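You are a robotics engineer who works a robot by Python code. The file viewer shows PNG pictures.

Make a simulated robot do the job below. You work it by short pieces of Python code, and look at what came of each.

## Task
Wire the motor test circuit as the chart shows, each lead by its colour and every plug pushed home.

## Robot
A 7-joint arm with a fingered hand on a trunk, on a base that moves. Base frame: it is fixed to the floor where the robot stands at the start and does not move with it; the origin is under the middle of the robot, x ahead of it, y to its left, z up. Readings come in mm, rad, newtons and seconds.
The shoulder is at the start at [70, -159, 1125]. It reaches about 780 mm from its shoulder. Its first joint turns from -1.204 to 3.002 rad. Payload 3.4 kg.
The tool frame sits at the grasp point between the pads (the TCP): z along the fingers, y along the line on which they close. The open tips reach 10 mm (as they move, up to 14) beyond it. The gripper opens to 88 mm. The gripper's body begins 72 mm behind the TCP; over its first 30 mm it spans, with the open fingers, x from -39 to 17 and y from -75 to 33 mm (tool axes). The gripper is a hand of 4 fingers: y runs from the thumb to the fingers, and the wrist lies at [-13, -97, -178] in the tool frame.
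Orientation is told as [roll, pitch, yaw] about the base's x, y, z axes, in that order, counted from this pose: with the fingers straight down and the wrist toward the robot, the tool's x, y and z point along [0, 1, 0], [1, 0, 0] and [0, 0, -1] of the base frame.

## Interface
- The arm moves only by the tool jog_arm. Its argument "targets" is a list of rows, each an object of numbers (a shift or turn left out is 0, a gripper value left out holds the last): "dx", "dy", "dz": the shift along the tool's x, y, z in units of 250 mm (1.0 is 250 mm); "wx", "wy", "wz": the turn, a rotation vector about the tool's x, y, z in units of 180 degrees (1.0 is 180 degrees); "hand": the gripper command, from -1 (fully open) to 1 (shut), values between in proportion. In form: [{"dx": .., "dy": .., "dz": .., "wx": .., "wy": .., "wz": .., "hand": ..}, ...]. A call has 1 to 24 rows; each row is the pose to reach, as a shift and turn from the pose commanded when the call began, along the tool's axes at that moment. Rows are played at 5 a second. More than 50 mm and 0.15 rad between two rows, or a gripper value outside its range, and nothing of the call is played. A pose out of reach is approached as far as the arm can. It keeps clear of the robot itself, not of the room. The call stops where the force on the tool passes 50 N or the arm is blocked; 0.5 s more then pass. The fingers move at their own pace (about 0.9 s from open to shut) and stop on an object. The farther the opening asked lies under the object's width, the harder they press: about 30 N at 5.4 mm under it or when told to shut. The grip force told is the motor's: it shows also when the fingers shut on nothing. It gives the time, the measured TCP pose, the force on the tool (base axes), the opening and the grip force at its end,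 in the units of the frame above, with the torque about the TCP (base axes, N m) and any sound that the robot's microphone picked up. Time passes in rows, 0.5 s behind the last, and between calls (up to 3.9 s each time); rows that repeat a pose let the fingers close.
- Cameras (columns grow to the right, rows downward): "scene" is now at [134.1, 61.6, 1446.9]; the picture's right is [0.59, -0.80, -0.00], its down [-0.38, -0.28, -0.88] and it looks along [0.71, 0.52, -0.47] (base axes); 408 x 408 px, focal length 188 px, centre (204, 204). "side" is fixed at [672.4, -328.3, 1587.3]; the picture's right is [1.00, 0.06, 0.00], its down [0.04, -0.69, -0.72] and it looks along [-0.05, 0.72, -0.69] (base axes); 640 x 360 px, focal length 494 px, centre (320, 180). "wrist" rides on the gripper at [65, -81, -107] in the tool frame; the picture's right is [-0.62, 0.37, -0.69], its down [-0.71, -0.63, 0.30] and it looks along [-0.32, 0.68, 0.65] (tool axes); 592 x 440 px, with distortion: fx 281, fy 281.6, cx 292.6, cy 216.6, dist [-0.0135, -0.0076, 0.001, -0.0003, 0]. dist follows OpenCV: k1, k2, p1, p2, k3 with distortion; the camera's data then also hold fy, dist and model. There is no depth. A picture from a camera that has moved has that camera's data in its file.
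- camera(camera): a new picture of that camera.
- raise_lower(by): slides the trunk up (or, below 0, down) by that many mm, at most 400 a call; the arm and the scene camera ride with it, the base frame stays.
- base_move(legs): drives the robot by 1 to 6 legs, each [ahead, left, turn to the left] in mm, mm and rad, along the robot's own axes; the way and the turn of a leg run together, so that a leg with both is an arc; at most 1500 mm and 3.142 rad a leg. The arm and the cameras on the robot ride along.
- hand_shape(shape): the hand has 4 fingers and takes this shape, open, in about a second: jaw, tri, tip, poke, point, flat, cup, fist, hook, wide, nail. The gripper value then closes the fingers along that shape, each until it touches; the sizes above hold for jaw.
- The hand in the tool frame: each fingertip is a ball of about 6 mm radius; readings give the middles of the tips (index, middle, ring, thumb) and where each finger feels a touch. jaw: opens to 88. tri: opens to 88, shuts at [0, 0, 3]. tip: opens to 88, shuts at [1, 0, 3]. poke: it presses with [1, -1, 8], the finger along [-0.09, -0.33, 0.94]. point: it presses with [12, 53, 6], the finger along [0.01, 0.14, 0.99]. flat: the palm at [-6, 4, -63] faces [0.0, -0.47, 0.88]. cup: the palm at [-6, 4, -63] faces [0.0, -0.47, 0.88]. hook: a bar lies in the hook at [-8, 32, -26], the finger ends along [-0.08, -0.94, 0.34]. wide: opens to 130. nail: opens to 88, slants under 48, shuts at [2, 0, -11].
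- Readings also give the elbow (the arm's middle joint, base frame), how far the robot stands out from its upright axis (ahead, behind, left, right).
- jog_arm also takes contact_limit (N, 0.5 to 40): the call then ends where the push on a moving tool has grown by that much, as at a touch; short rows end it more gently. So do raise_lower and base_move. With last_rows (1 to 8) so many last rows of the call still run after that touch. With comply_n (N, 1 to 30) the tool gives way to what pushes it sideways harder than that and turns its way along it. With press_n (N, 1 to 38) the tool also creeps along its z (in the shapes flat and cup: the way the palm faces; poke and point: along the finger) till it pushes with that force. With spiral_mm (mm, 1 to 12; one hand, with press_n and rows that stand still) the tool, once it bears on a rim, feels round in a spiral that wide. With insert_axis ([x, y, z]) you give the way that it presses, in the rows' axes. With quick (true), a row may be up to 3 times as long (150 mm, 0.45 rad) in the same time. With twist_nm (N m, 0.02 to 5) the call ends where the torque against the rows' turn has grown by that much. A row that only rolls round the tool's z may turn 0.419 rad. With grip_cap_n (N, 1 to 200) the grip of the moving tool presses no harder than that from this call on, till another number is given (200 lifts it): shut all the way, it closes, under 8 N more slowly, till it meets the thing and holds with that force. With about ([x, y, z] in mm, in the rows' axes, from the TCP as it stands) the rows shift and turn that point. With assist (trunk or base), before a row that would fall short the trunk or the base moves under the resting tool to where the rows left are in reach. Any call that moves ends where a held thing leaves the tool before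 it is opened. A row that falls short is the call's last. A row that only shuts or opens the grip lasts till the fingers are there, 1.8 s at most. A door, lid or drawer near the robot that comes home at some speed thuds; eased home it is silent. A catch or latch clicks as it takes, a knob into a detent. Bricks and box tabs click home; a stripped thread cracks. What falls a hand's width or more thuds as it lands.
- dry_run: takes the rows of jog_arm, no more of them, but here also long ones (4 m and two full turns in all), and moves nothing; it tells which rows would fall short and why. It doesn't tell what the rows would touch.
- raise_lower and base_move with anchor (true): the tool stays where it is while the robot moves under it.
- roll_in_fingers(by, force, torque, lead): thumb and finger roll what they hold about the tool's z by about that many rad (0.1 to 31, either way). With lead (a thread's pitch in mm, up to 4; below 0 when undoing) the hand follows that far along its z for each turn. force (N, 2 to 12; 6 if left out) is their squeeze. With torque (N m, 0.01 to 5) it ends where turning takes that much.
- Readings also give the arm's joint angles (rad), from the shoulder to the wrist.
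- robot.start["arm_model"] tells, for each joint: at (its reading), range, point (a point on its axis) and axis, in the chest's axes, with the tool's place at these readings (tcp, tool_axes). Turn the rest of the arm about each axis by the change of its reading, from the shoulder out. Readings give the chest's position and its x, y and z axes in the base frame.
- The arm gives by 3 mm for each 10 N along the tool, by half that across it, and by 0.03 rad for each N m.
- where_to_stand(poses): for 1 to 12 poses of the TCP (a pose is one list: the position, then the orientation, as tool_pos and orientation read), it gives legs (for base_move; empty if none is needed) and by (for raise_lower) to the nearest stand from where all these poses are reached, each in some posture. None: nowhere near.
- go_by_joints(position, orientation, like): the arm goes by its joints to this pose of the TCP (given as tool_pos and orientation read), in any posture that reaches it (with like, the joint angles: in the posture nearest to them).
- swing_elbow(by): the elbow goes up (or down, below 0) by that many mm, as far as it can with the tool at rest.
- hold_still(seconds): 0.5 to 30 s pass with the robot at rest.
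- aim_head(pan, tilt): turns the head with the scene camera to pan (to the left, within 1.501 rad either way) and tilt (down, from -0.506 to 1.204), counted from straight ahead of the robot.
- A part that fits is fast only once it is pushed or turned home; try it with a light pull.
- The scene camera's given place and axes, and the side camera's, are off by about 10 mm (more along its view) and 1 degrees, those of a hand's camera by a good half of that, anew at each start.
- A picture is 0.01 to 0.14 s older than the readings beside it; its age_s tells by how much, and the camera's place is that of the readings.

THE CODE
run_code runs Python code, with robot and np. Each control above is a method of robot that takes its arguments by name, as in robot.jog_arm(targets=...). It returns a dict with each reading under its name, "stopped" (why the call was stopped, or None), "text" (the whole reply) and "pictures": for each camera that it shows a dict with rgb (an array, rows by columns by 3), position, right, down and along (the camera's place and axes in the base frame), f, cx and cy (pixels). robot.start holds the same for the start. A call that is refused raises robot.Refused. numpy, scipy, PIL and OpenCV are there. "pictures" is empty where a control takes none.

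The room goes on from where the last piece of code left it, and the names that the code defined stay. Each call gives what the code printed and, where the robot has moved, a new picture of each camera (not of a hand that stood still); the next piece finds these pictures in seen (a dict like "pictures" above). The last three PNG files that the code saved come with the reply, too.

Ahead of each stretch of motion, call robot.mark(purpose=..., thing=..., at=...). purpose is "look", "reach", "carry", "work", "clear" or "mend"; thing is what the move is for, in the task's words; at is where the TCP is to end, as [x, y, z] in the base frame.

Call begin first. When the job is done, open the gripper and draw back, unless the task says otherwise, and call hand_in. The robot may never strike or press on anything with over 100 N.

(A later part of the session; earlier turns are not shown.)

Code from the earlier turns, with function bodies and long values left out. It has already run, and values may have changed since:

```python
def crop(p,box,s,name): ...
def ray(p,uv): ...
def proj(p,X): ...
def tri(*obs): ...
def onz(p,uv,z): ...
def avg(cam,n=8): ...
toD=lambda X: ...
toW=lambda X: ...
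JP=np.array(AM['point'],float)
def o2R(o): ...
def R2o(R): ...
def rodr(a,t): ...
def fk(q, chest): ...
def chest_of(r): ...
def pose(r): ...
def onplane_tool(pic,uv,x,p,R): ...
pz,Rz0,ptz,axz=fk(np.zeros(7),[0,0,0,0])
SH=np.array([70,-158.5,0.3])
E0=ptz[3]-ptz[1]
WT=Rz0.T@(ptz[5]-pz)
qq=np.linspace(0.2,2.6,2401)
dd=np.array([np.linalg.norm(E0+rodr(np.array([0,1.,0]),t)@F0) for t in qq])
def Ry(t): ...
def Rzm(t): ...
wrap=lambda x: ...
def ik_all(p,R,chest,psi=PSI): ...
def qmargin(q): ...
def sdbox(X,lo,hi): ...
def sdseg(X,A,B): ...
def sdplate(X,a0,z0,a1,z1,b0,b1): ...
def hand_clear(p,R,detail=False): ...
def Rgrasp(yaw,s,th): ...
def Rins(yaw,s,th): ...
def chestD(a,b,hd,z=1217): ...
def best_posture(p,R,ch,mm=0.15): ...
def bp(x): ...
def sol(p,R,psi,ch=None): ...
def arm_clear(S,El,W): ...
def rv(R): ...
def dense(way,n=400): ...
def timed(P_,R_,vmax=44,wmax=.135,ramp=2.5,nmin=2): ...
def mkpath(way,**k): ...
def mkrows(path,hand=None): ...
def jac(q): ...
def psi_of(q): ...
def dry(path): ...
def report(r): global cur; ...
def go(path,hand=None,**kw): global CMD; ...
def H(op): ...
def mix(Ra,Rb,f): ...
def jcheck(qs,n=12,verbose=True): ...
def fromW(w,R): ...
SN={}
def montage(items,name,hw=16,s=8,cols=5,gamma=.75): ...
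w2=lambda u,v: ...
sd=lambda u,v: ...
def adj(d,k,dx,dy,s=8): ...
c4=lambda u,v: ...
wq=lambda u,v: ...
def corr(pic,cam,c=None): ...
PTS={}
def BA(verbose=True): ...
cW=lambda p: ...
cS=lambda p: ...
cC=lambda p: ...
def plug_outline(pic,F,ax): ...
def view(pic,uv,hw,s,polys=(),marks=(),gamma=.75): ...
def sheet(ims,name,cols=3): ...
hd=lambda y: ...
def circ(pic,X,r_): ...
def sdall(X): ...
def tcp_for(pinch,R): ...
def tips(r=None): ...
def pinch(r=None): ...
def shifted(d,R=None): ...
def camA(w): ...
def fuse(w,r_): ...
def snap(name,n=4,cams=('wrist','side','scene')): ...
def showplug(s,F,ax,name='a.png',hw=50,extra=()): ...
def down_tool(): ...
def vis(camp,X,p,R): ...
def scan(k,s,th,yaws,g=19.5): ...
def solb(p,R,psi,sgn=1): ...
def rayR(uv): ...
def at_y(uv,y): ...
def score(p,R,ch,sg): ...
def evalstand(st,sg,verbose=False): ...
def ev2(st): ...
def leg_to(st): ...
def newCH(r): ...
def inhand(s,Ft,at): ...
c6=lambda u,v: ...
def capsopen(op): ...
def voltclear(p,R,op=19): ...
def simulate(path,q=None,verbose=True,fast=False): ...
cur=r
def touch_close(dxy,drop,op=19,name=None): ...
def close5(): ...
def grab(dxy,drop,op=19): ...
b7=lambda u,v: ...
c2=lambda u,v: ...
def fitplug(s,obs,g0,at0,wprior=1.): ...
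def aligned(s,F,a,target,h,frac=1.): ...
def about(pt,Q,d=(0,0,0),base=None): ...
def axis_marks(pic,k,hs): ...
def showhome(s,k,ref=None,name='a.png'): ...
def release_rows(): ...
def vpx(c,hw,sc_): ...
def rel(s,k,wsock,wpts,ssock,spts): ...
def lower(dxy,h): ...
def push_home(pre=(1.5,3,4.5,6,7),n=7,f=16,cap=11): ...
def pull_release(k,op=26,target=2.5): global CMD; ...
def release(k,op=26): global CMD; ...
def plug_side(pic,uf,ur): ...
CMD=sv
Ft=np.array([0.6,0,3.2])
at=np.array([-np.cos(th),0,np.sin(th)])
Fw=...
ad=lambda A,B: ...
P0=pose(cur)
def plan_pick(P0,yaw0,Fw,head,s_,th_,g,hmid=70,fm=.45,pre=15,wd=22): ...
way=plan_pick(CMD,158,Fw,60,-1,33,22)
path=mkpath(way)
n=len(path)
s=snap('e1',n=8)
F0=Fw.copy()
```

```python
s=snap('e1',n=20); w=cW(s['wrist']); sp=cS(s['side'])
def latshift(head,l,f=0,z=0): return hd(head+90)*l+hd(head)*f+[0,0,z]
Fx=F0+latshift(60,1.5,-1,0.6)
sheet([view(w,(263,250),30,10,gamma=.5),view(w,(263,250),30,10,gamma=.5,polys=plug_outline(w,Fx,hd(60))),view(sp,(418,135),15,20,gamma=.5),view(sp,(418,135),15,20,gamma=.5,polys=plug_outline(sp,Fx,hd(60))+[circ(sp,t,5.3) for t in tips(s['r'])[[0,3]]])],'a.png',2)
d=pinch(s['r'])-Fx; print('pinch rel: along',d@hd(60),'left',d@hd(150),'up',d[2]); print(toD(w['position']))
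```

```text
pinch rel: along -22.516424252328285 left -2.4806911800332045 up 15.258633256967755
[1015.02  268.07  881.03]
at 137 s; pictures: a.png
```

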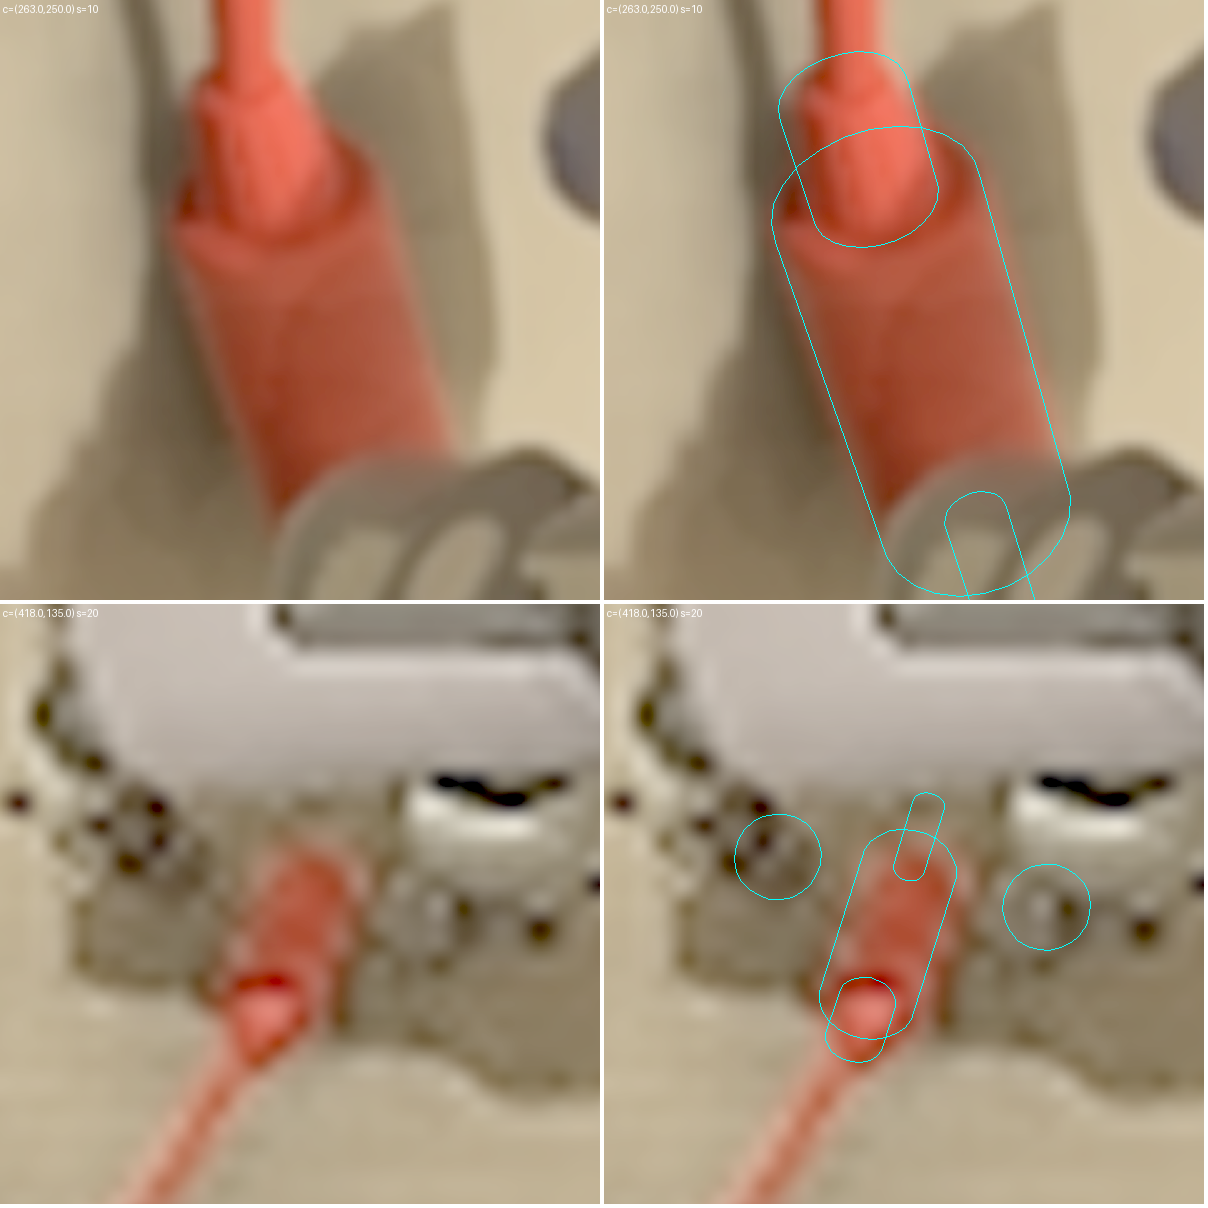

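```python
d=toD(latshift(60,1.7,0.5))
robot.mark(purpose='reach',thing='second red plug',at=[round(x) for x in CMD[0]+toW([d[0],d[1],-14])])
r=grab(d[:2],13.5,op=21)
s=snap('e2',n=8); w=cW(s['wrist']); F,ax=inhand(s,Ft+22*at,at); print(toD(F),toD(ax),toD(Fx)); showplug(s,F,ax)
```

```text
stopped None | tcpD [992.29 412.78 811.  ] | err [0. 0. 0.] [0. 0. 0.] | F [0.47 1.01 4.4 ] M [0.08, 0.06, 0.0] | open 6.6 4.8 | q [ 1.44  0.64  0.92  1.32 -0.22 -0.66 -2.71] psi 59 trunk 1209
    mean force: [-0.76, -0.05, 4.78]
    fingertips: [[0.8, 9.9, 3.7], [-6.2, -3.3, -44.1], [-20.8, -6.1, -50.8], [0.2, -9.4, 2.0]]
    touch: [[2.0, 8.8, 7.3], -, -, [1.3, -6.4, 3.1]]
    joints allow a turn about the tool's z of: [1.745, -2.443]
[[ 984.4   418.92  807.5 ]
 [1000.88  408.87  809.19]]
[1004.17  432.79  807.55] [0.5  0.87 0.  ] [1004.    430.88  806.9 ]
at 140 s; pictures: scene, wrist, side, a.png
```

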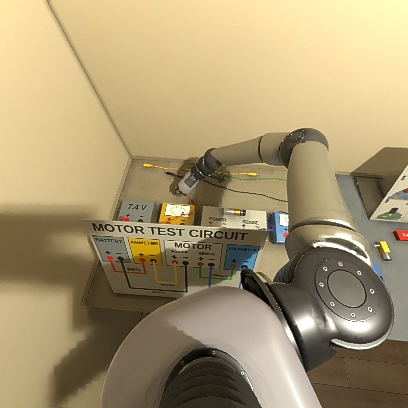

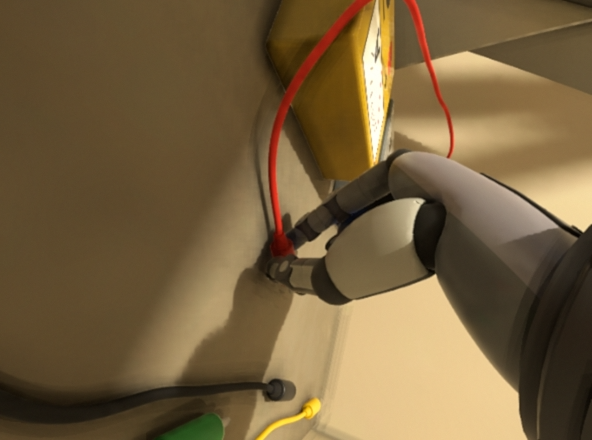

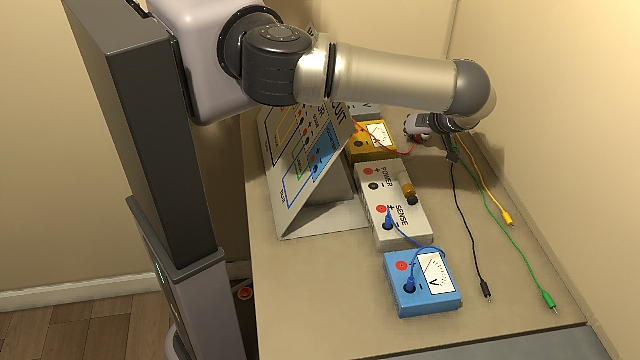

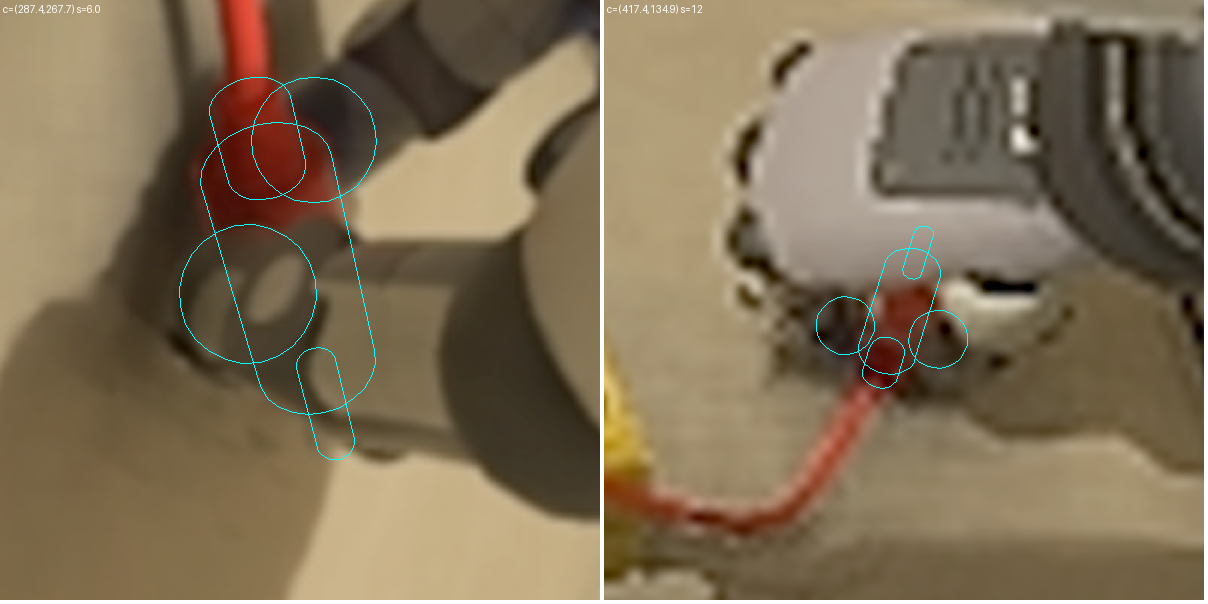

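```python
def hover_pose(k,yaw,s_,th_,g,h=10.5,off=(0,0)):
    R=Rins(yaw,s_,th_); pw=PTS[k]+toW([off[0],off[1],h+13.5+g]); return tcp_for(pw,R),R
pH,RH=hover_pose('A+',158,-1,33,22,off=(1,1.5))
p0,R0=CMD
way=[(p0+[0,0,22],R0),(toW([968,420,885]),mix(R0,RH,.35)),(toW([915,424,903]),mix(R0,RH,.85)),(pH-hd(158)*32+[0,0,9],RH),(pH,RH)]
path=mkpath(way,vmax=36,wmax=.125); o=simulate(path); dry(path)
for p,R in path[::2]: print(np.round(toD(p+R@(Ft+35.5*at))),end=' ')
```

```text
0 [992. 413. 818.] [ 1.46  0.65  0.92  1.33 -0.22 -0.66 -2.7 ] psi59 h21 a62 e0 (-76, 128)
4 [980. 417. 873.] [ 1.64  0.64  0.82  1.41 -0.12 -0.73 -2.31] psi55 h59 a57 e0 (-84, 128)
8 [963. 421. 889.] [ 1.67  0.6   0.76  1.37  0.04 -0.82 -1.93] psi52 h52 a49 e0 (-84, 128)
12 [941. 423. 900.] [ 1.68  0.59  0.7   1.38  0.21 -0.84 -1.59] psi49 h57 a54 e0 (-84, 128)
16 [906. 424. 902.] [ 1.68  0.62  0.65  1.5   0.37 -0.78 -1.3 ] psi47 h62 a82 e0 (-80, 128)
20 [837. 435. 887.] [ 1.61  0.67  0.69  1.73  0.48 -0.56 -1.3 ] psi53 h34 a78 e0 (-64, 124)
rows 21 min hand 21 min arm 48 qm 0.31 maxerr 0.1
dry: every row is in reach
[1011.  445.  815.] [1008.  445.  851.] [1002.  444.  862.] [994. 442. 865.] [985. 439. 865.] [972. 436. 866.] [955. 433. 867.] [935. 430. 867.] [909. 427. 866.] [859. 425. 859.] [835. 436. 851.]
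at 140 s; pictures: scene, wrist, side
```

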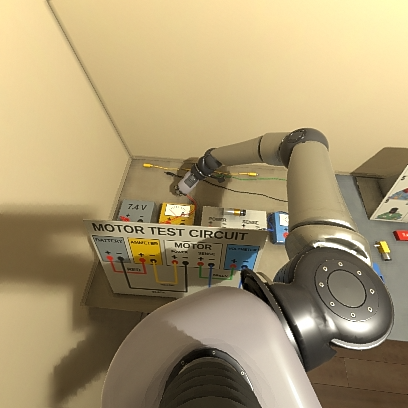

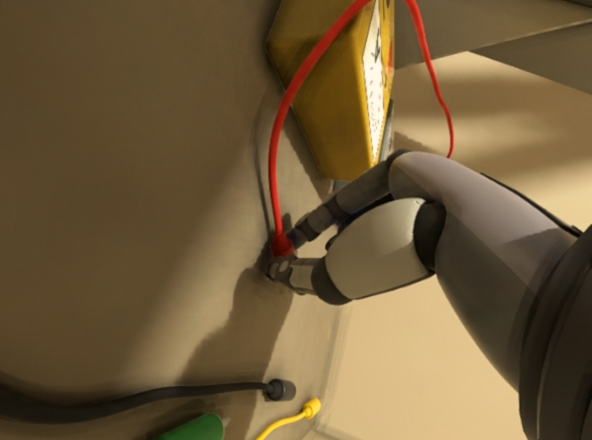

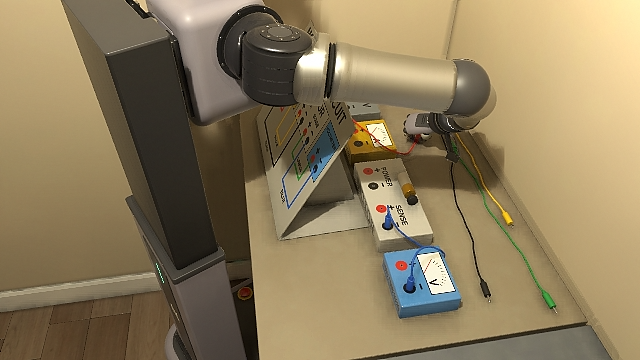

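```python
robot.mark(purpose='carry',thing='second red plug to ammeter + socket',at=[round(x) for x in pH])
r=go(path,hand=1,grip_cap_n=5)
s=snap('e3',n=16); w=cW(s['wrist']); F,ax=inhand(s,Ft+22*at,at); print('apex',toD(F+13.5*ax),'sock',toD(PTS['A+']))
sheet([view(w,(296,290),20,15,gamma=.55,marks=[proj(w,PTS['A+']),proj(w,F+13.5*ax)]),view(w,(288,268),42,7,gamma=.6,polys=plug_outline(w,F,ax))],'a.png',2)
```

```text
stopped None | tcpD [839.23 433.39 885.8 ] | err [ 1.77 -1.32 -1.7 ] [144.64 -64.57  46.64] | F [-0.58 -0.26  0.2 ] M [0.0, -0.03, -0.01] | open 6.1 3.0 | q [ 1.6   0.68  0.7   1.72  0.45 -0.56 -1.28] psi 53 trunk 1209
    fingertips: [[1.1, 8.9, 4.2], [-7.3, -3.4, -45.0], [-20.7, -4.6, -51.4], [-1.0, -11.0, 2.7]]
    touch: [[1.2, 5.1, 3.8], -, -, [1.1, -6.9, 3.6]]
    joints allow a turn about the tool's z of: [1.396, -1.92]
apex [825.6  487.85 953.18] sock [834.12 434.15 840.23]
at 144 s; pictures: scene, wrist, side, a.png
```

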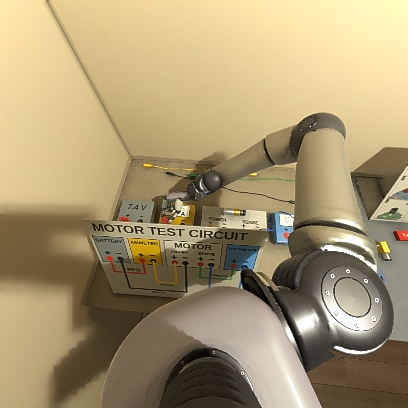

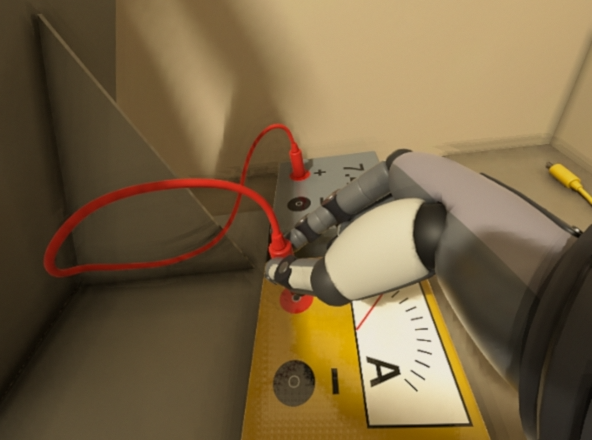

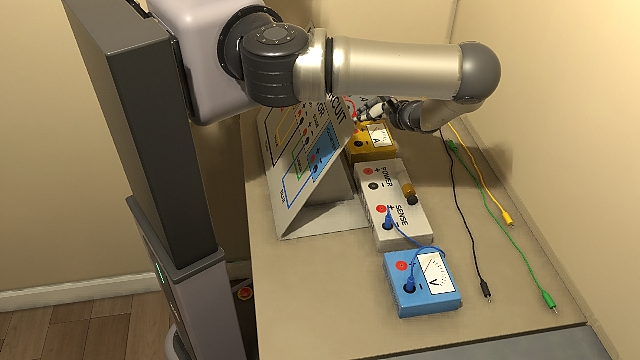

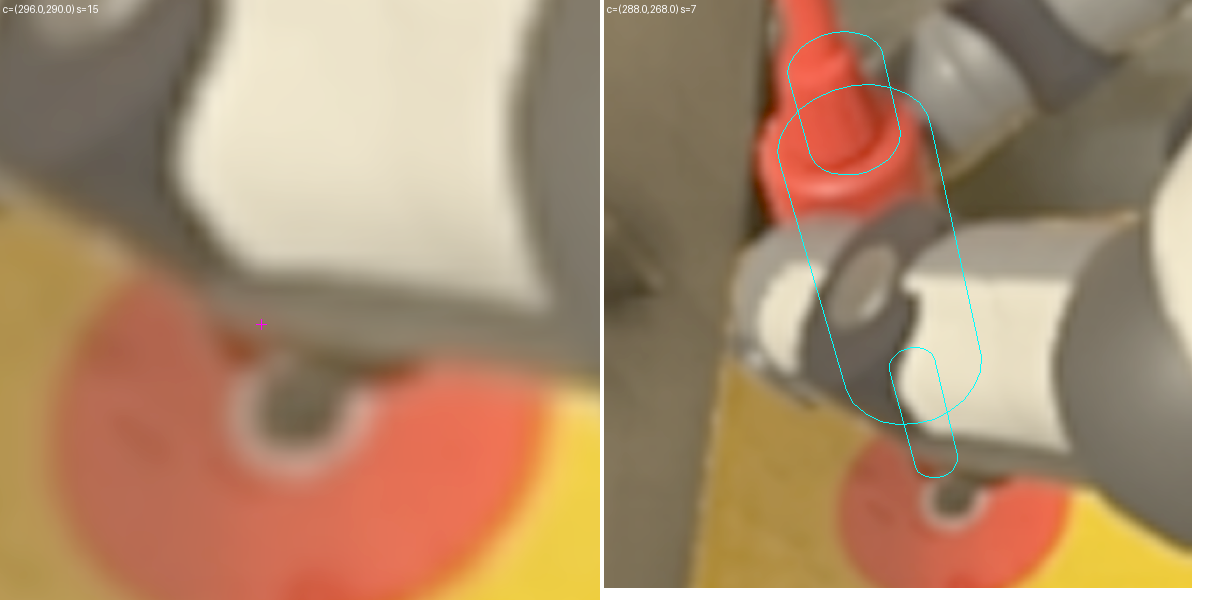

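```python
import types,dis
def gl(code):
    out={i.argval for i in dis.get_instructions(code) if i.opname in('LOAD_GLOBAL','LOAD_NAME')}
    for c in code.co_consts:
        if isinstance(c,types.CodeType): out|=gl(c)
    return out
G=globals(); used={}
for k_,f_ in list(G.items()):
    if isinstance(f_,types.FunctionType) and f_.__globals__ is G:
        for nm in gl(f_.__code__):
            if nm in G and not isinstance(G[nm],(types.FunctionType,types.ModuleType,type)): used.setdefault(nm,[]).append(k_)
for k_,v_ in used.items(): print(k_,v_[:6])
```

```text
robot ['avg', 'dry', 'go', 'pull_release', 'release']
RD ['toD', 'toW']
R0 ['o2R', 'R2o']
JP ['fk']
q0 ['fk']
TA ['fk']
AM ['fk']
JA ['fk']
nZ ['fk', 'ik_all', 'Rgrasp', 'Rins', 'psi_of', 'aligned']
dd ['ik_all']
SH ['ik_all']
qq ['ik_all']
Rz0 ['ik_all']
E0 ['ik_all']
F0 ['ik_all']
WT ['ik_all', 'fromW']
QL ['qmargin', 'simulate']
PLUGGED ['sdall', 'release']
ENV ['sdall', 'scan']
HS ['hand_clear']
TT ['arm_clear']
ang ['Rgrasp', 'Rins', 'chestD']
CH ['sol', 'jac', 'psi_of', 'simulate', 'report', 'jcheck']
CMD ['mkpath', 'mkrows', 'report', 'snap', 'shifted', 'down_tool']
PSI ['simulate']
cur ['simulate', 'snap', 'tips', 'leg_to', 'pull_release']
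LOG ['report']
SN ['snap']
CAL ['corr', 'BA']
FI ['BA']
PTS ['BA', 'axis_marks', 'showhome', 'rel', 'pull_release', 'hover_pose']
EXTRA ['BA']
PIC ['BA']
OB ['BA']
PM ['plug_outline', 'fitplug', 'aligned']
PIN ['tcp_for']
TP ['fuse']
TR ['fuse']
CP ['vis']
SOCK ['scan', 'evalstand', 'ev2', 'showhome', 'release']
WP ['scan']
SP ['scan']
Rc ['rayR']
sp ['rayR']
GR ['evalstand']
INSP ['evalstand']
KI ['ev2']
KEY ['ev2']
CAPS ['capsopen']
at 144 s; pictures: none, as the robot has not moved
```

```python
R0=np.array([[0,1,0],[1,0,0],[0,0,-1.]])
print(E0,SH,dd,qq,WT); print(JP); print(Rz0)
```

```text
[ -28.57    0.   -279.68] [  70.  -158.5    0.3] [574.82 574.82 574.82 ... 209.01 208.74 208.48] [0.2 0.2 0.2 ... 2.6 2.6 2.6] [ -12.65  -96.82 -177.86]
[[  70.   -91.8    0.3]
 [  70.  -158.5    0.3]
 [  92.7 -157.1   81.1]
 [ 154.1 -126.9  266.7]
 [ 175.9  -37.7  233. ]
 [ 198.6  120.6  115. ]
 [ 231.7  120.5   71.1]]
[[ 0.   0.8 -0.6]
 [ 1.  -0.  -0. ]
 [-0.  -0.6 -0.8]]
at 144 s; pictures: none, as the robot has not moved
```

```python
from scipy.optimize import least_squares
ii=np.arange(0,len(qq),max(1,len(qq)//40))
res=least_squares(lambda f:[np.linalg.norm(E0+Ry(qq[i])@np.array([f[0],0,f[1]]))-dd[i] for i in ii],[25,-290]); F0=np.array([res.x[0],0,res.x[1]]); print(F0,res.cost)
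print('check ik',solb(*pose(cur),53,-1),cur['joint angles'])
PROT={k_:(np.array(G[k_]).copy()) for k_ in('R0','F0','E0','RD','q0','TA','JP','JA','nZ','dd','SH','qq','Rz0','WT','QL','HS','TT','ang','PSI','PIN','TP','TR','CP','WP')}
def guard():
    for k_,v_ in PROT.items():
        if np.shape(G[k_])!=v_.shape or not np.allclose(G[k_],v_): print('RESTORED',k_); G[k_]=v_.copy() if v_.ndim else float(v_)
print('rot err',np.degrees(toD(rv(pose(cur)[1]@CMD[1].T))))
s=snap('e3',n=24); w=cW(s['wrist']); F,ax=inhand(s,Ft+22*at,at); print('apex',toD(F+13.5*ax),'sock',toD(PTS['A+']), proj(w,PTS['A+']))
w3=cW(SN['d3b']['wrist']); F3,ax3=inhand(SN['d3b'],Ft+22*at,at)
sheet([view(w,(296,290),14,21,gamma=.7,marks=[proj(w,PTS['A+']),proj(w,F+13.5*ax)]),view(w,(284,256),28,10.5,gamma=.7,polys=plug_outline(w,F,ax)),view(w3,(296,290),14,21,gamma=.7),view(w3,(284,256),28,10.5,gamma=.7,polys=plug_outline(w3,F3,ax3))],'a.png',2)
```

```text
[  28.64    0.   -292.28] 4.725592366635949e-26
check ik [ 1.6   0.67  0.7   1.71  0.45 -0.57 -1.28] [1.602, 0.675, 0.696, 1.724, 0.452, -0.56, -1.283]
rot err [-0.1   0.05  0.3 ]
apex [835.12 433.42 848.6 ] sock [834.12 434.15 840.23] [293.94 298.36]
at 144 s; pictures: a.png
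```

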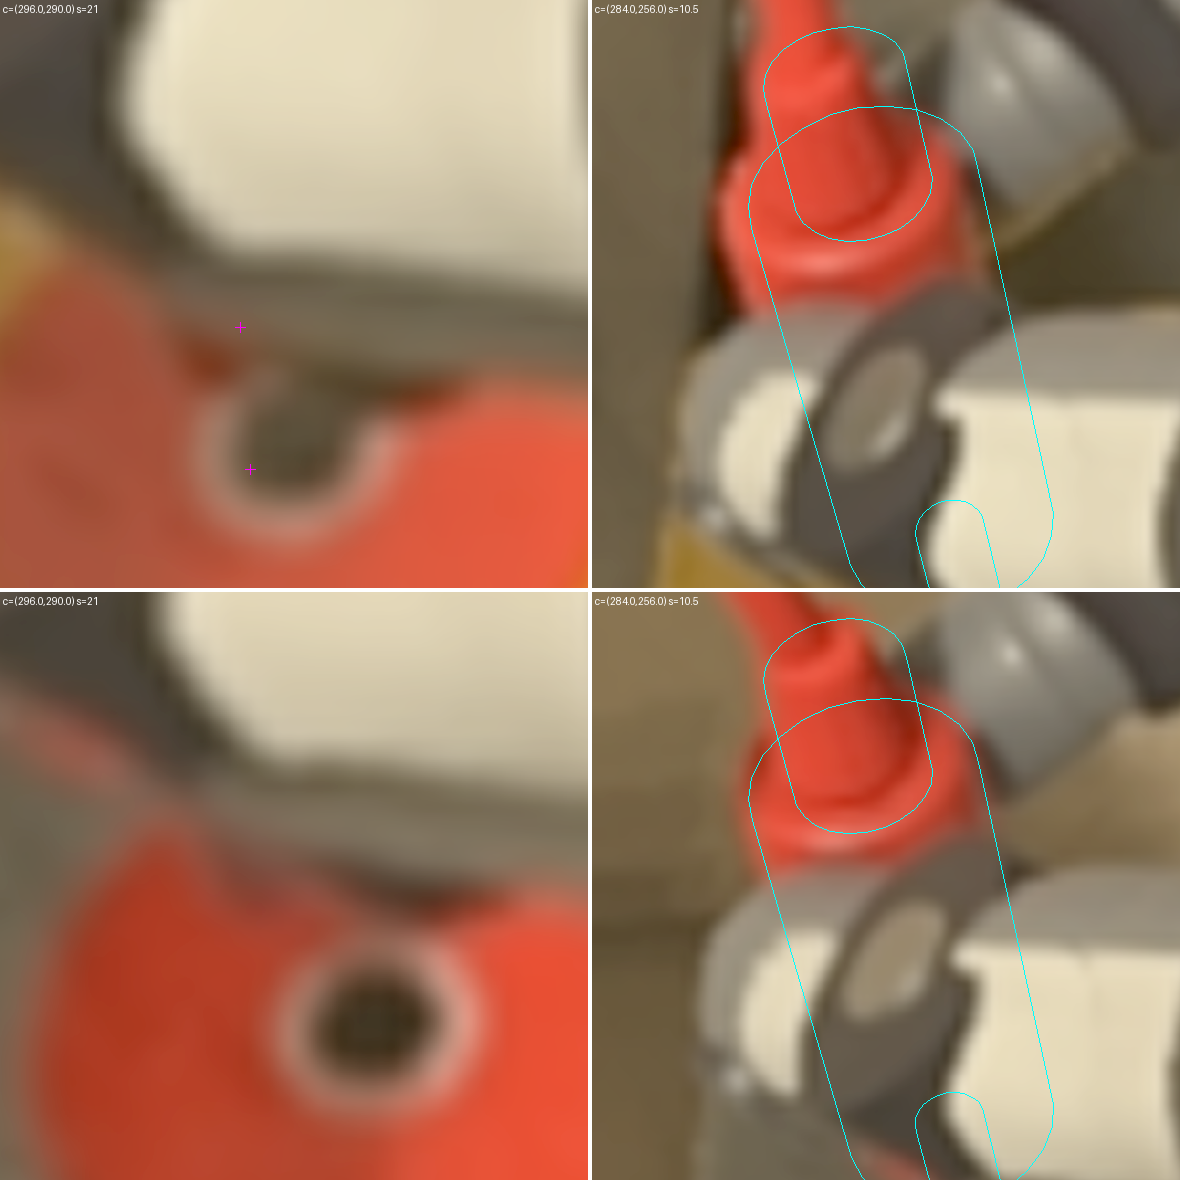

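```python
def enh(pic,uv,hw,s_,ch):
    im=pic['rgb'].astype(float); g_=im@np.array(ch,float); u,v=int(uv[0]),int(uv[1]); sub=g_[v-hw//2:v+hw//2,u-hw//2:u+hw//2]; lo,hi=np.percentile(sub,[1,90])
    g_=np.clip((g_-lo)/(hi-lo)*255,0,255); return view({'rgb':np.stack([g_]*3,-1).astype(np.uint8)},uv,hw,s_,gamma=1)
we2=cW(SN['e2']['wrist'])
sheet([enh(w,(293,292),12,16,c) for c in([1,0,0],[0,1,0],[1,-1,0])]+[enh(w3,(293,292),12,16,c) for c in([1,0,0],[0,1,0],[1,-1,0])]+[view(we2,(293,292),12,16,gamma=.5),view(w,(293,292),12,16,gamma=.9),view(w3,(293,292),12,16,gamma=.9)],'a.png',3)
print(toD(onz(w,(295.9,297.2),840.3)))
for z in(850.6,851.6): print(z,toD(onz(w,(292.9,291.5),z)))
```

```text
[835.43 434.85 840.3 ]
850.6 [835.05 432.15 850.6 ]
851.6 [835.21 431.44 851.6 ]
at 144 s; pictures: a.png
```

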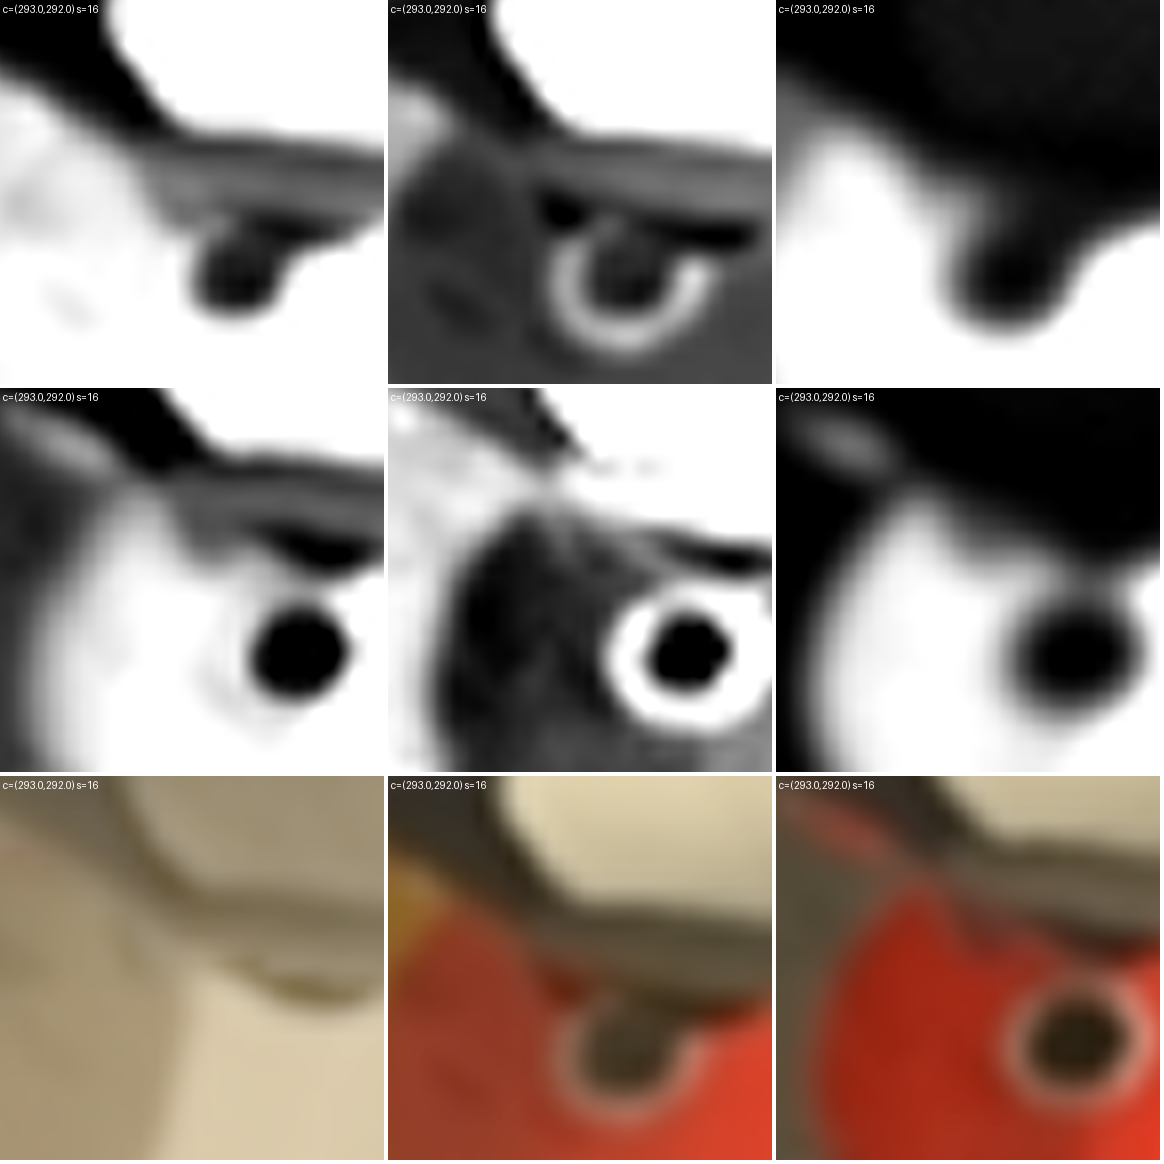

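```python
guard()
X_=toD(onz(w,(292.2,292.0),850.6)); Hh=toD(onz(w,(295.9,297.2),840.3)); print(Hh-X_)
robot.mark(purpose='carry',thing='second red plug into ammeter + socket',at=[round(x) for x in CMD[0]+toW([.8,2.8,-20])])
r=lower((0.7,2.7),8.5)
s=snap('e4',n=8); w=cW(s['wrist']); F,ax=inhand(s,Ft+22*at,at); print('apex',toD(F+13.5*ax))
sheet([view(cW(SN['e3']['wrist']),(288,268),42,7,gamma=.6,polys=plug_outline(w,F,ax)),view(w,(288,268),42,7,gamma=.6,polys=plug_outline(w,F,ax))],'a.png',2)
```

```text
[  0.82   3.03 -10.3 ]
stopped stopped in row 8: the force on the tool changed by as much as was asked; the commanded pose now lies on the row's line, as far along as the tool got | tcpD [838.29 436.12 871.1 ] | err [0. 0. 0.] [0. 0. 0.] | F [-0.66 -0.14  0.7 ] M [0.01, -0.03, 0.0] | open 6.3 3.4 | q [ 1.55  0.65  0.72  1.68  0.46 -0.57 -1.3 ] psi 53 trunk 1209
    fingertips: [[1.1, 8.9, 4.2], [-7.3, -3.4, -45.0], [-20.7, -4.6, -51.4], [1.8, -11.3, 1.7]]
    touch: [[1.7, 5.3, 3.9], -, -, [1.3, -7.3, 4.0]]
    joints allow a turn about the tool's z of: [1.396, -1.745]
    stopped in row 8: the force on the tool changed by as much as was asked; the commanded pose now lies on the row's line, as far along as the tool got
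went down 13.3 depth 4.8
apex [834.91 436.73 835.26]
at 147 s; pictures: scene, wrist, side, a.png
```

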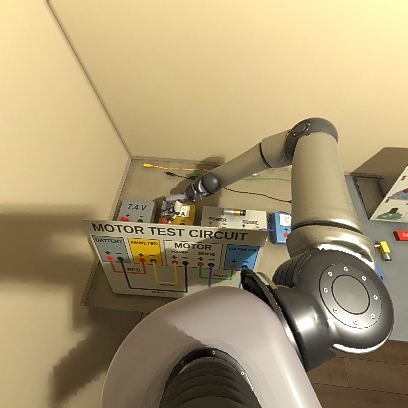

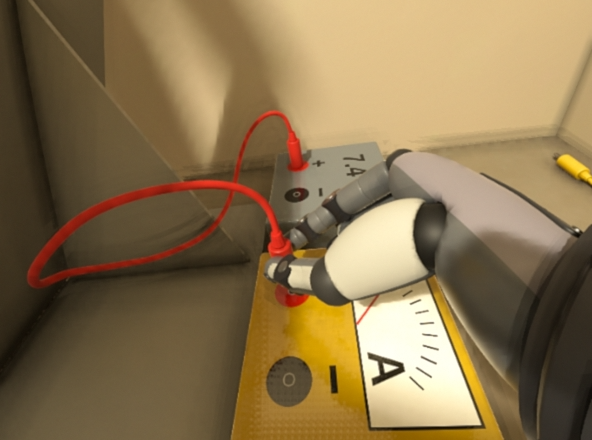

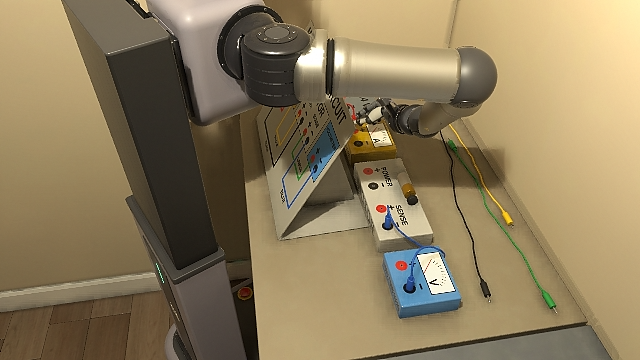

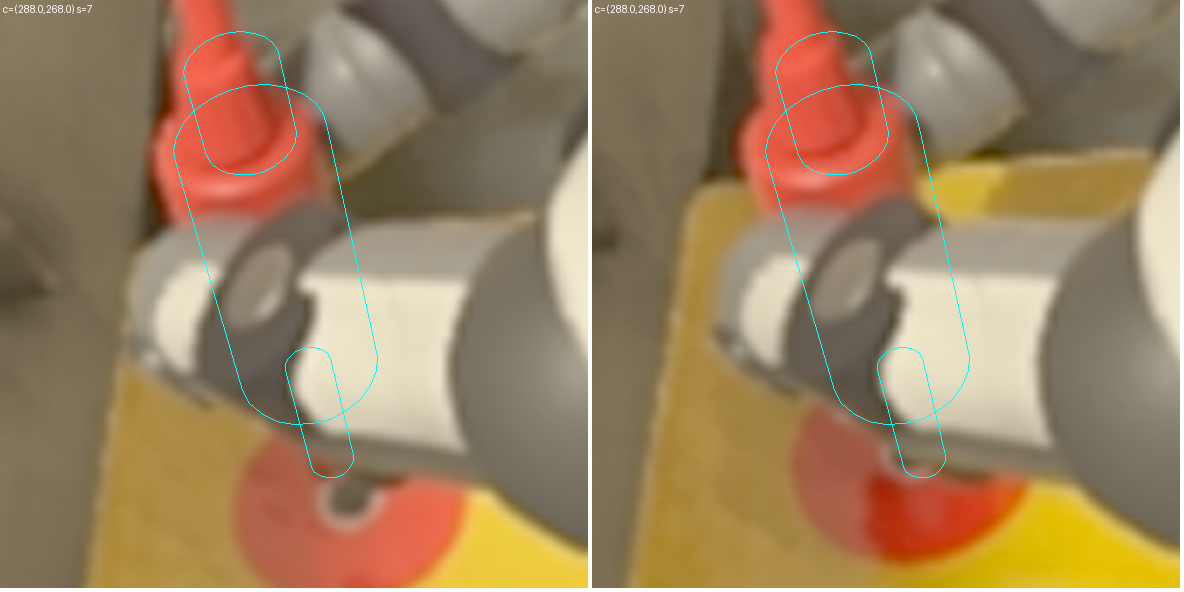

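```python
def pull(k,target=3.0,c=.68):
    Fz=cur.get('mean force',cur['wrist_force'])[2]; up=c*(Fz+target)
    robot.mark(purpose='work',thing=f'plug in {k}, light pull',at=[round(x) for x in CMD[0]])
    r=go([shifted([0,0,up*f]) for f in(.45,.85,1,1,1)],hand=1,grip_cap_n=7)
    s=snap('pull'+k,n=6); showhome(s,k,name='b.png'); print('up',round(up,1),'pinch height',round(pinch(s['r'])[2]-PTS[k][2],1))
    return r
robot.mark(purpose='work',thing='red plug, push home in ammeter +',at=[round(x) for x in CMD[0]+[0,0,-10]])
r=push_home(pre=(2,4,6,7.5,8.5))
s=snap('e5',n=6); print(pinch(s['r'])[2]-840.3); showhome(s,'A+')
if 'snap' in r['text']: r=pull('A+')
```

```text
stopped None | tcpD [839.01 436.14 862.4 ] | err [0. 0. 0.] [0. 0. 0.] | F [ 0.67 -3.38 15.9 ] M [0.02, 0.07, -0.02] | open 6.3 11.1 | q [ 1.51  0.64  0.73  1.64  0.46 -0.58 -1.31] psi 53 trunk 1209
    mean force: [1.59, -2.57, 14.94]
    fingertips: [[1.4, 5.4, 3.6], [-6.9, -1.3, -49.2], [-20.8, -3.9, -55.3], [3.6, -9.6, 2.1]]
    touch: [[0.6, 5.8, 2.1], -, -, [2.6, -6.1, 3.0]]
    joints allow a turn about the tool's z of: [1.396, -1.745]
22.687657344298486
at 150 s; pictures: scene, wrist, side, a.png
```

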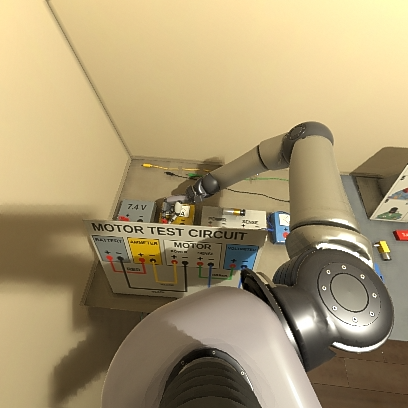

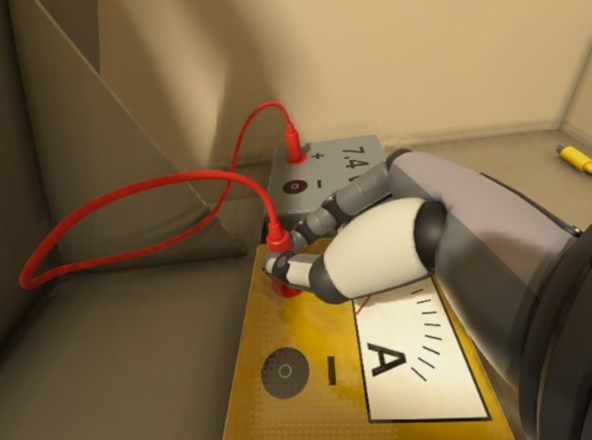

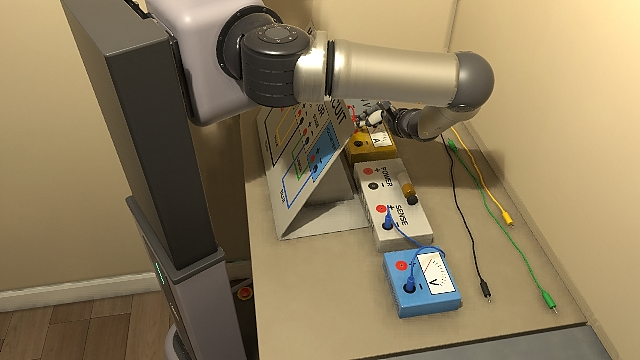

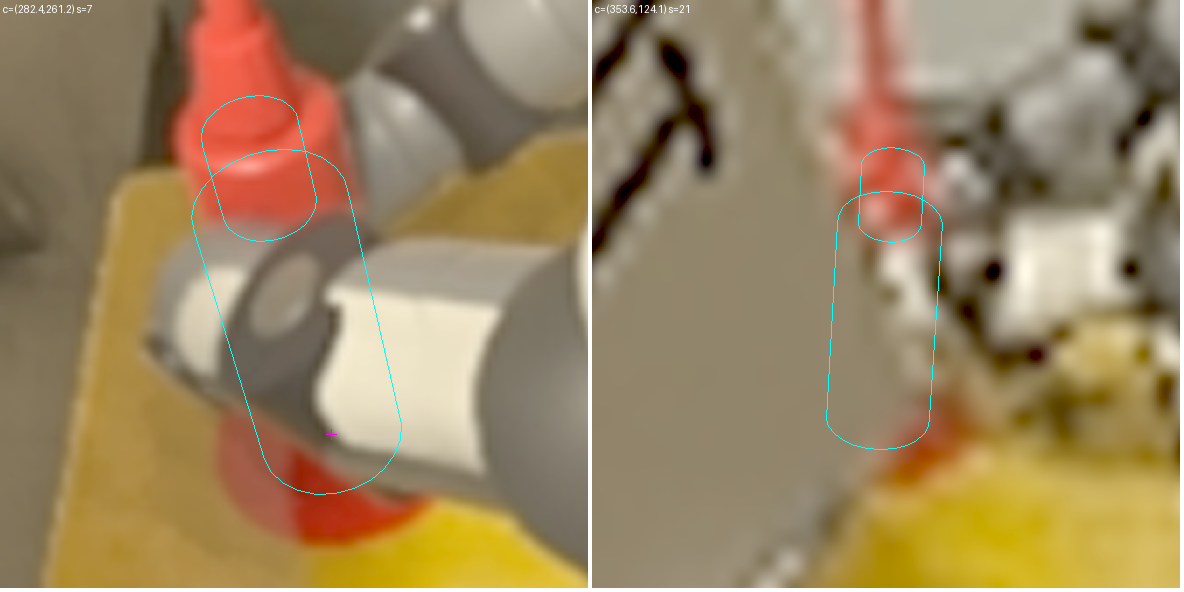

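```python
robot.mark(purpose='work',thing='red plug, push home in ammeter +',at=[round(x) for x in CMD[0]+[0,0,-7]])
d=toW([0.8,-1.7,0]); path=[shifted(d*f_) for f_ in(.4,.8,1)]+[shifted(d)]*6
r=go(path,hand=1,press_n=18,insert_axis=down_tool(),grip_cap_n=13)
s=snap('e6',n=6); print(pinch(s['r'])[2]-840.3); showhome(s,'A+')
```

```text
stopped None | tcpD [840.48 435.03 854.2 ] | err [0. 0. 0.] [0. 0. 0.] | F [ 2.7  -1.95 15.1 ] M [-0.01, 0.06, 0.03] | open 3.3 12.9 | q [ 1.49  0.64  0.73  1.61  0.46 -0.6  -1.32] psi 53 trunk 1209
    mean force: [1.8, -1.64, 11.62]
    fingertips: [[1.0, 5.8, 4.2], [-7.0, -1.7, -49.8], [-20.8, -3.9, -55.3], [0.4, -9.1, 2.2]]
    touch: [[2.3, 5.0, 4.3], -, -, [2.0, -5.7, 3.3]]
    joints allow a turn about the tool's z of: [1.396, -1.571]
    heard: snap
13.149299607431885
at 152 s; pictures: scene, wrist, side, a.png
```

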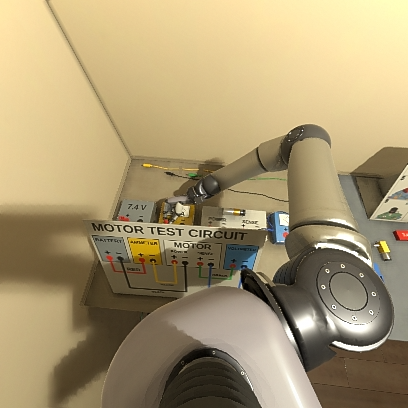

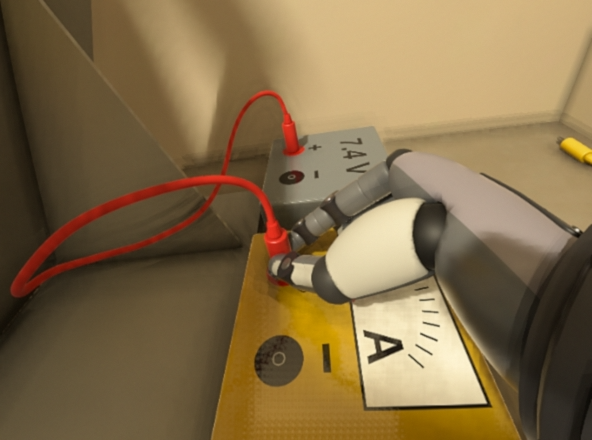

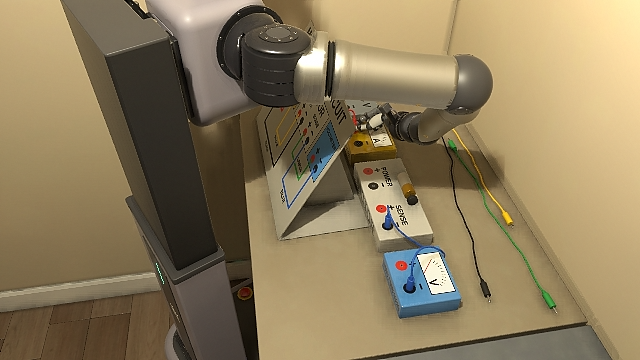

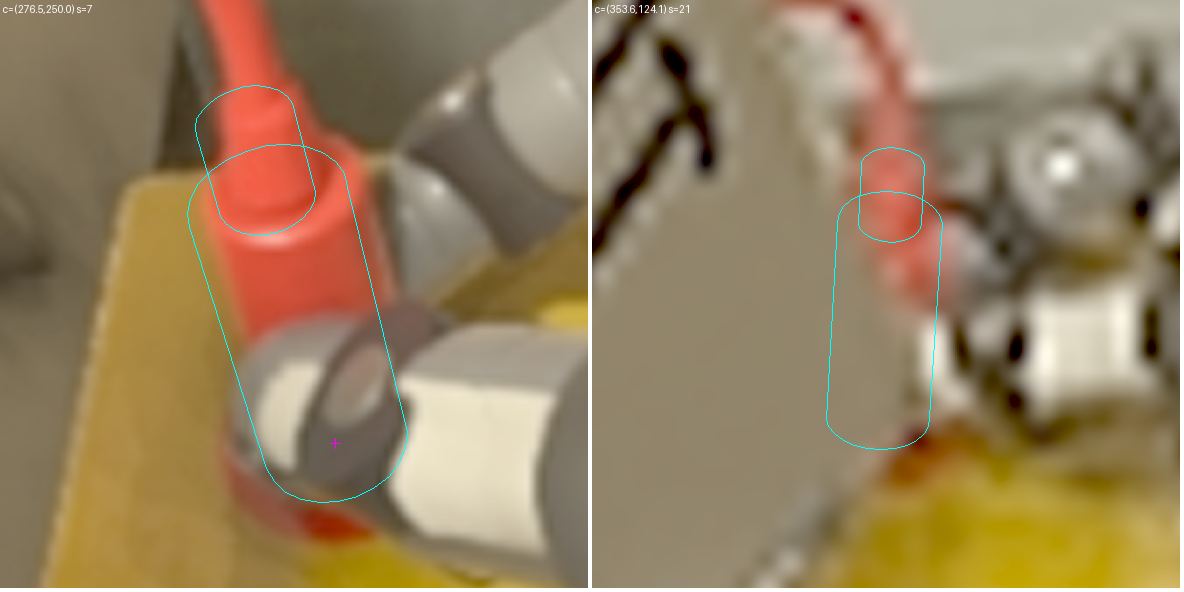

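```python
def pull(k,target=3.0,c=.66):
    Fz=cur['wrist_force'][2]; up=c*(Fz+target)
    robot.mark(purpose='work',thing=f'plug in {k}, light pull',at=[round(x) for x in CMD[0]])
    r=go([shifted([0,0,up*f]) for f in(.45,.85,1,1,1)],hand=1,grip_cap_n=7)
    s=snap('pull'+k,n=6); showhome(s,k,name='b.png'); print('up',round(up,1),'pinch height',round(pinch(s['r'])[2]-PTS[k][2],1))
    return r
r=pull('A+')
```

```text
stopped None | tcpD [838.24 434.37 857.6 ] | err [-2.24 -0.65 -8.55] [-0.52 -0.22  0.  ] | F [ 0.36 -2.16 -3.9 ] M [-0.03, -0.01, 0.0] | open 3.8 7.3 | q [ 1.51  0.64  0.73  1.64  0.45 -0.58 -1.31] psi 53 trunk 1209
    mean force: [1.5, -2.13, -3.99]
    fingertips: [[0.4, 7.1, 3.7], [-7.0, -1.7, -49.8], [-20.8, -3.9, -55.3], [-1.9, -9.1, 2.0]]
    touch: [[1.0, 5.6, 3.9], -, -, [-1.2, -6.7, 3.1]]
    joints allow a turn about the tool's z of: [1.396, -1.745]
up 11.9 pinch height 16.6
at 153 s; pictures: scene, wrist, side, b.png
```

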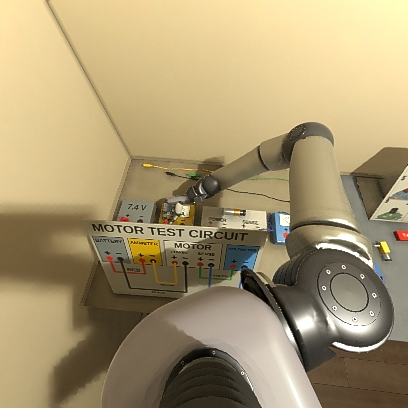

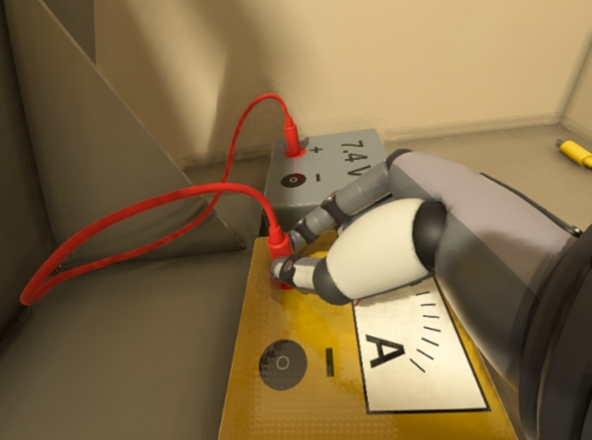

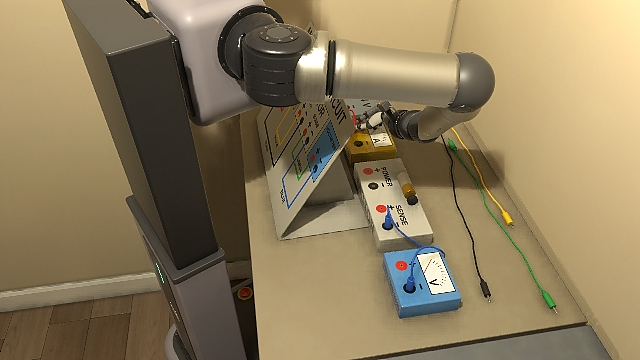

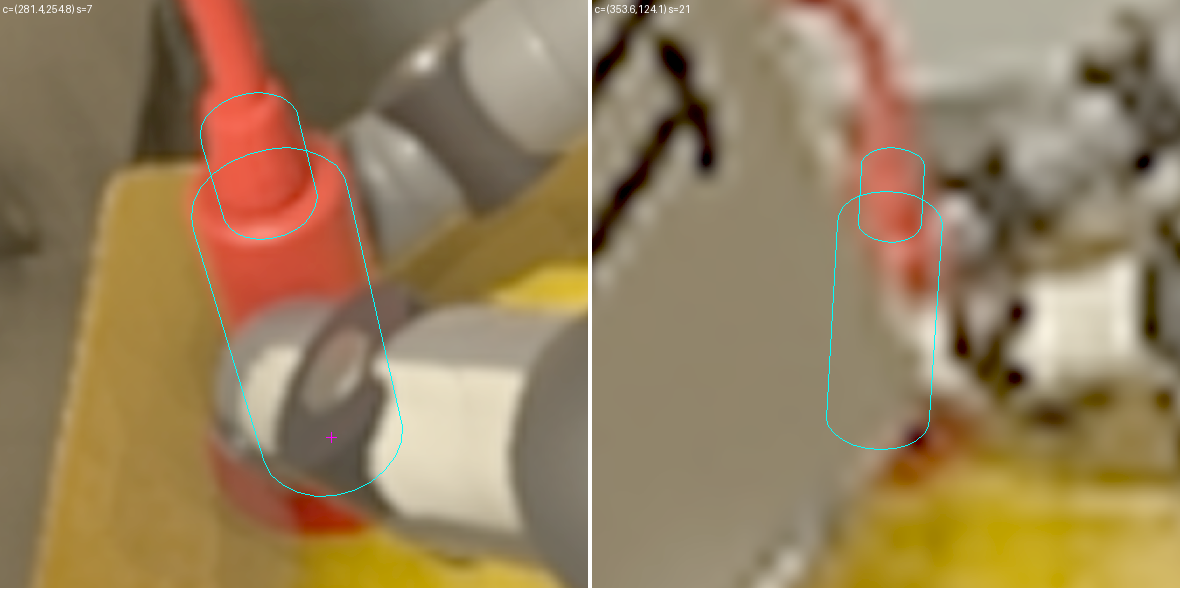

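```python
s=snap('f0',n=16); sp=cS(s['side']); sc=cC(s['scene'])
sheet([view(sp,(486,290),18,16,gamma=.6),view(sp,(549,300),18,16,gamma=.8),view(sp,(508,219),18,16,gamma=.8),view(sp,(450,240),75,4,gamma=.8)],'a.png',2)
sheet([view(cS(SN['d6']['side']),(445,122),40,8,gamma=.7),view(sc,(165,172),30,10,gamma=.7)],'b.png',2)
```

```text
at 153 s; pictures: a.png, b.png
```

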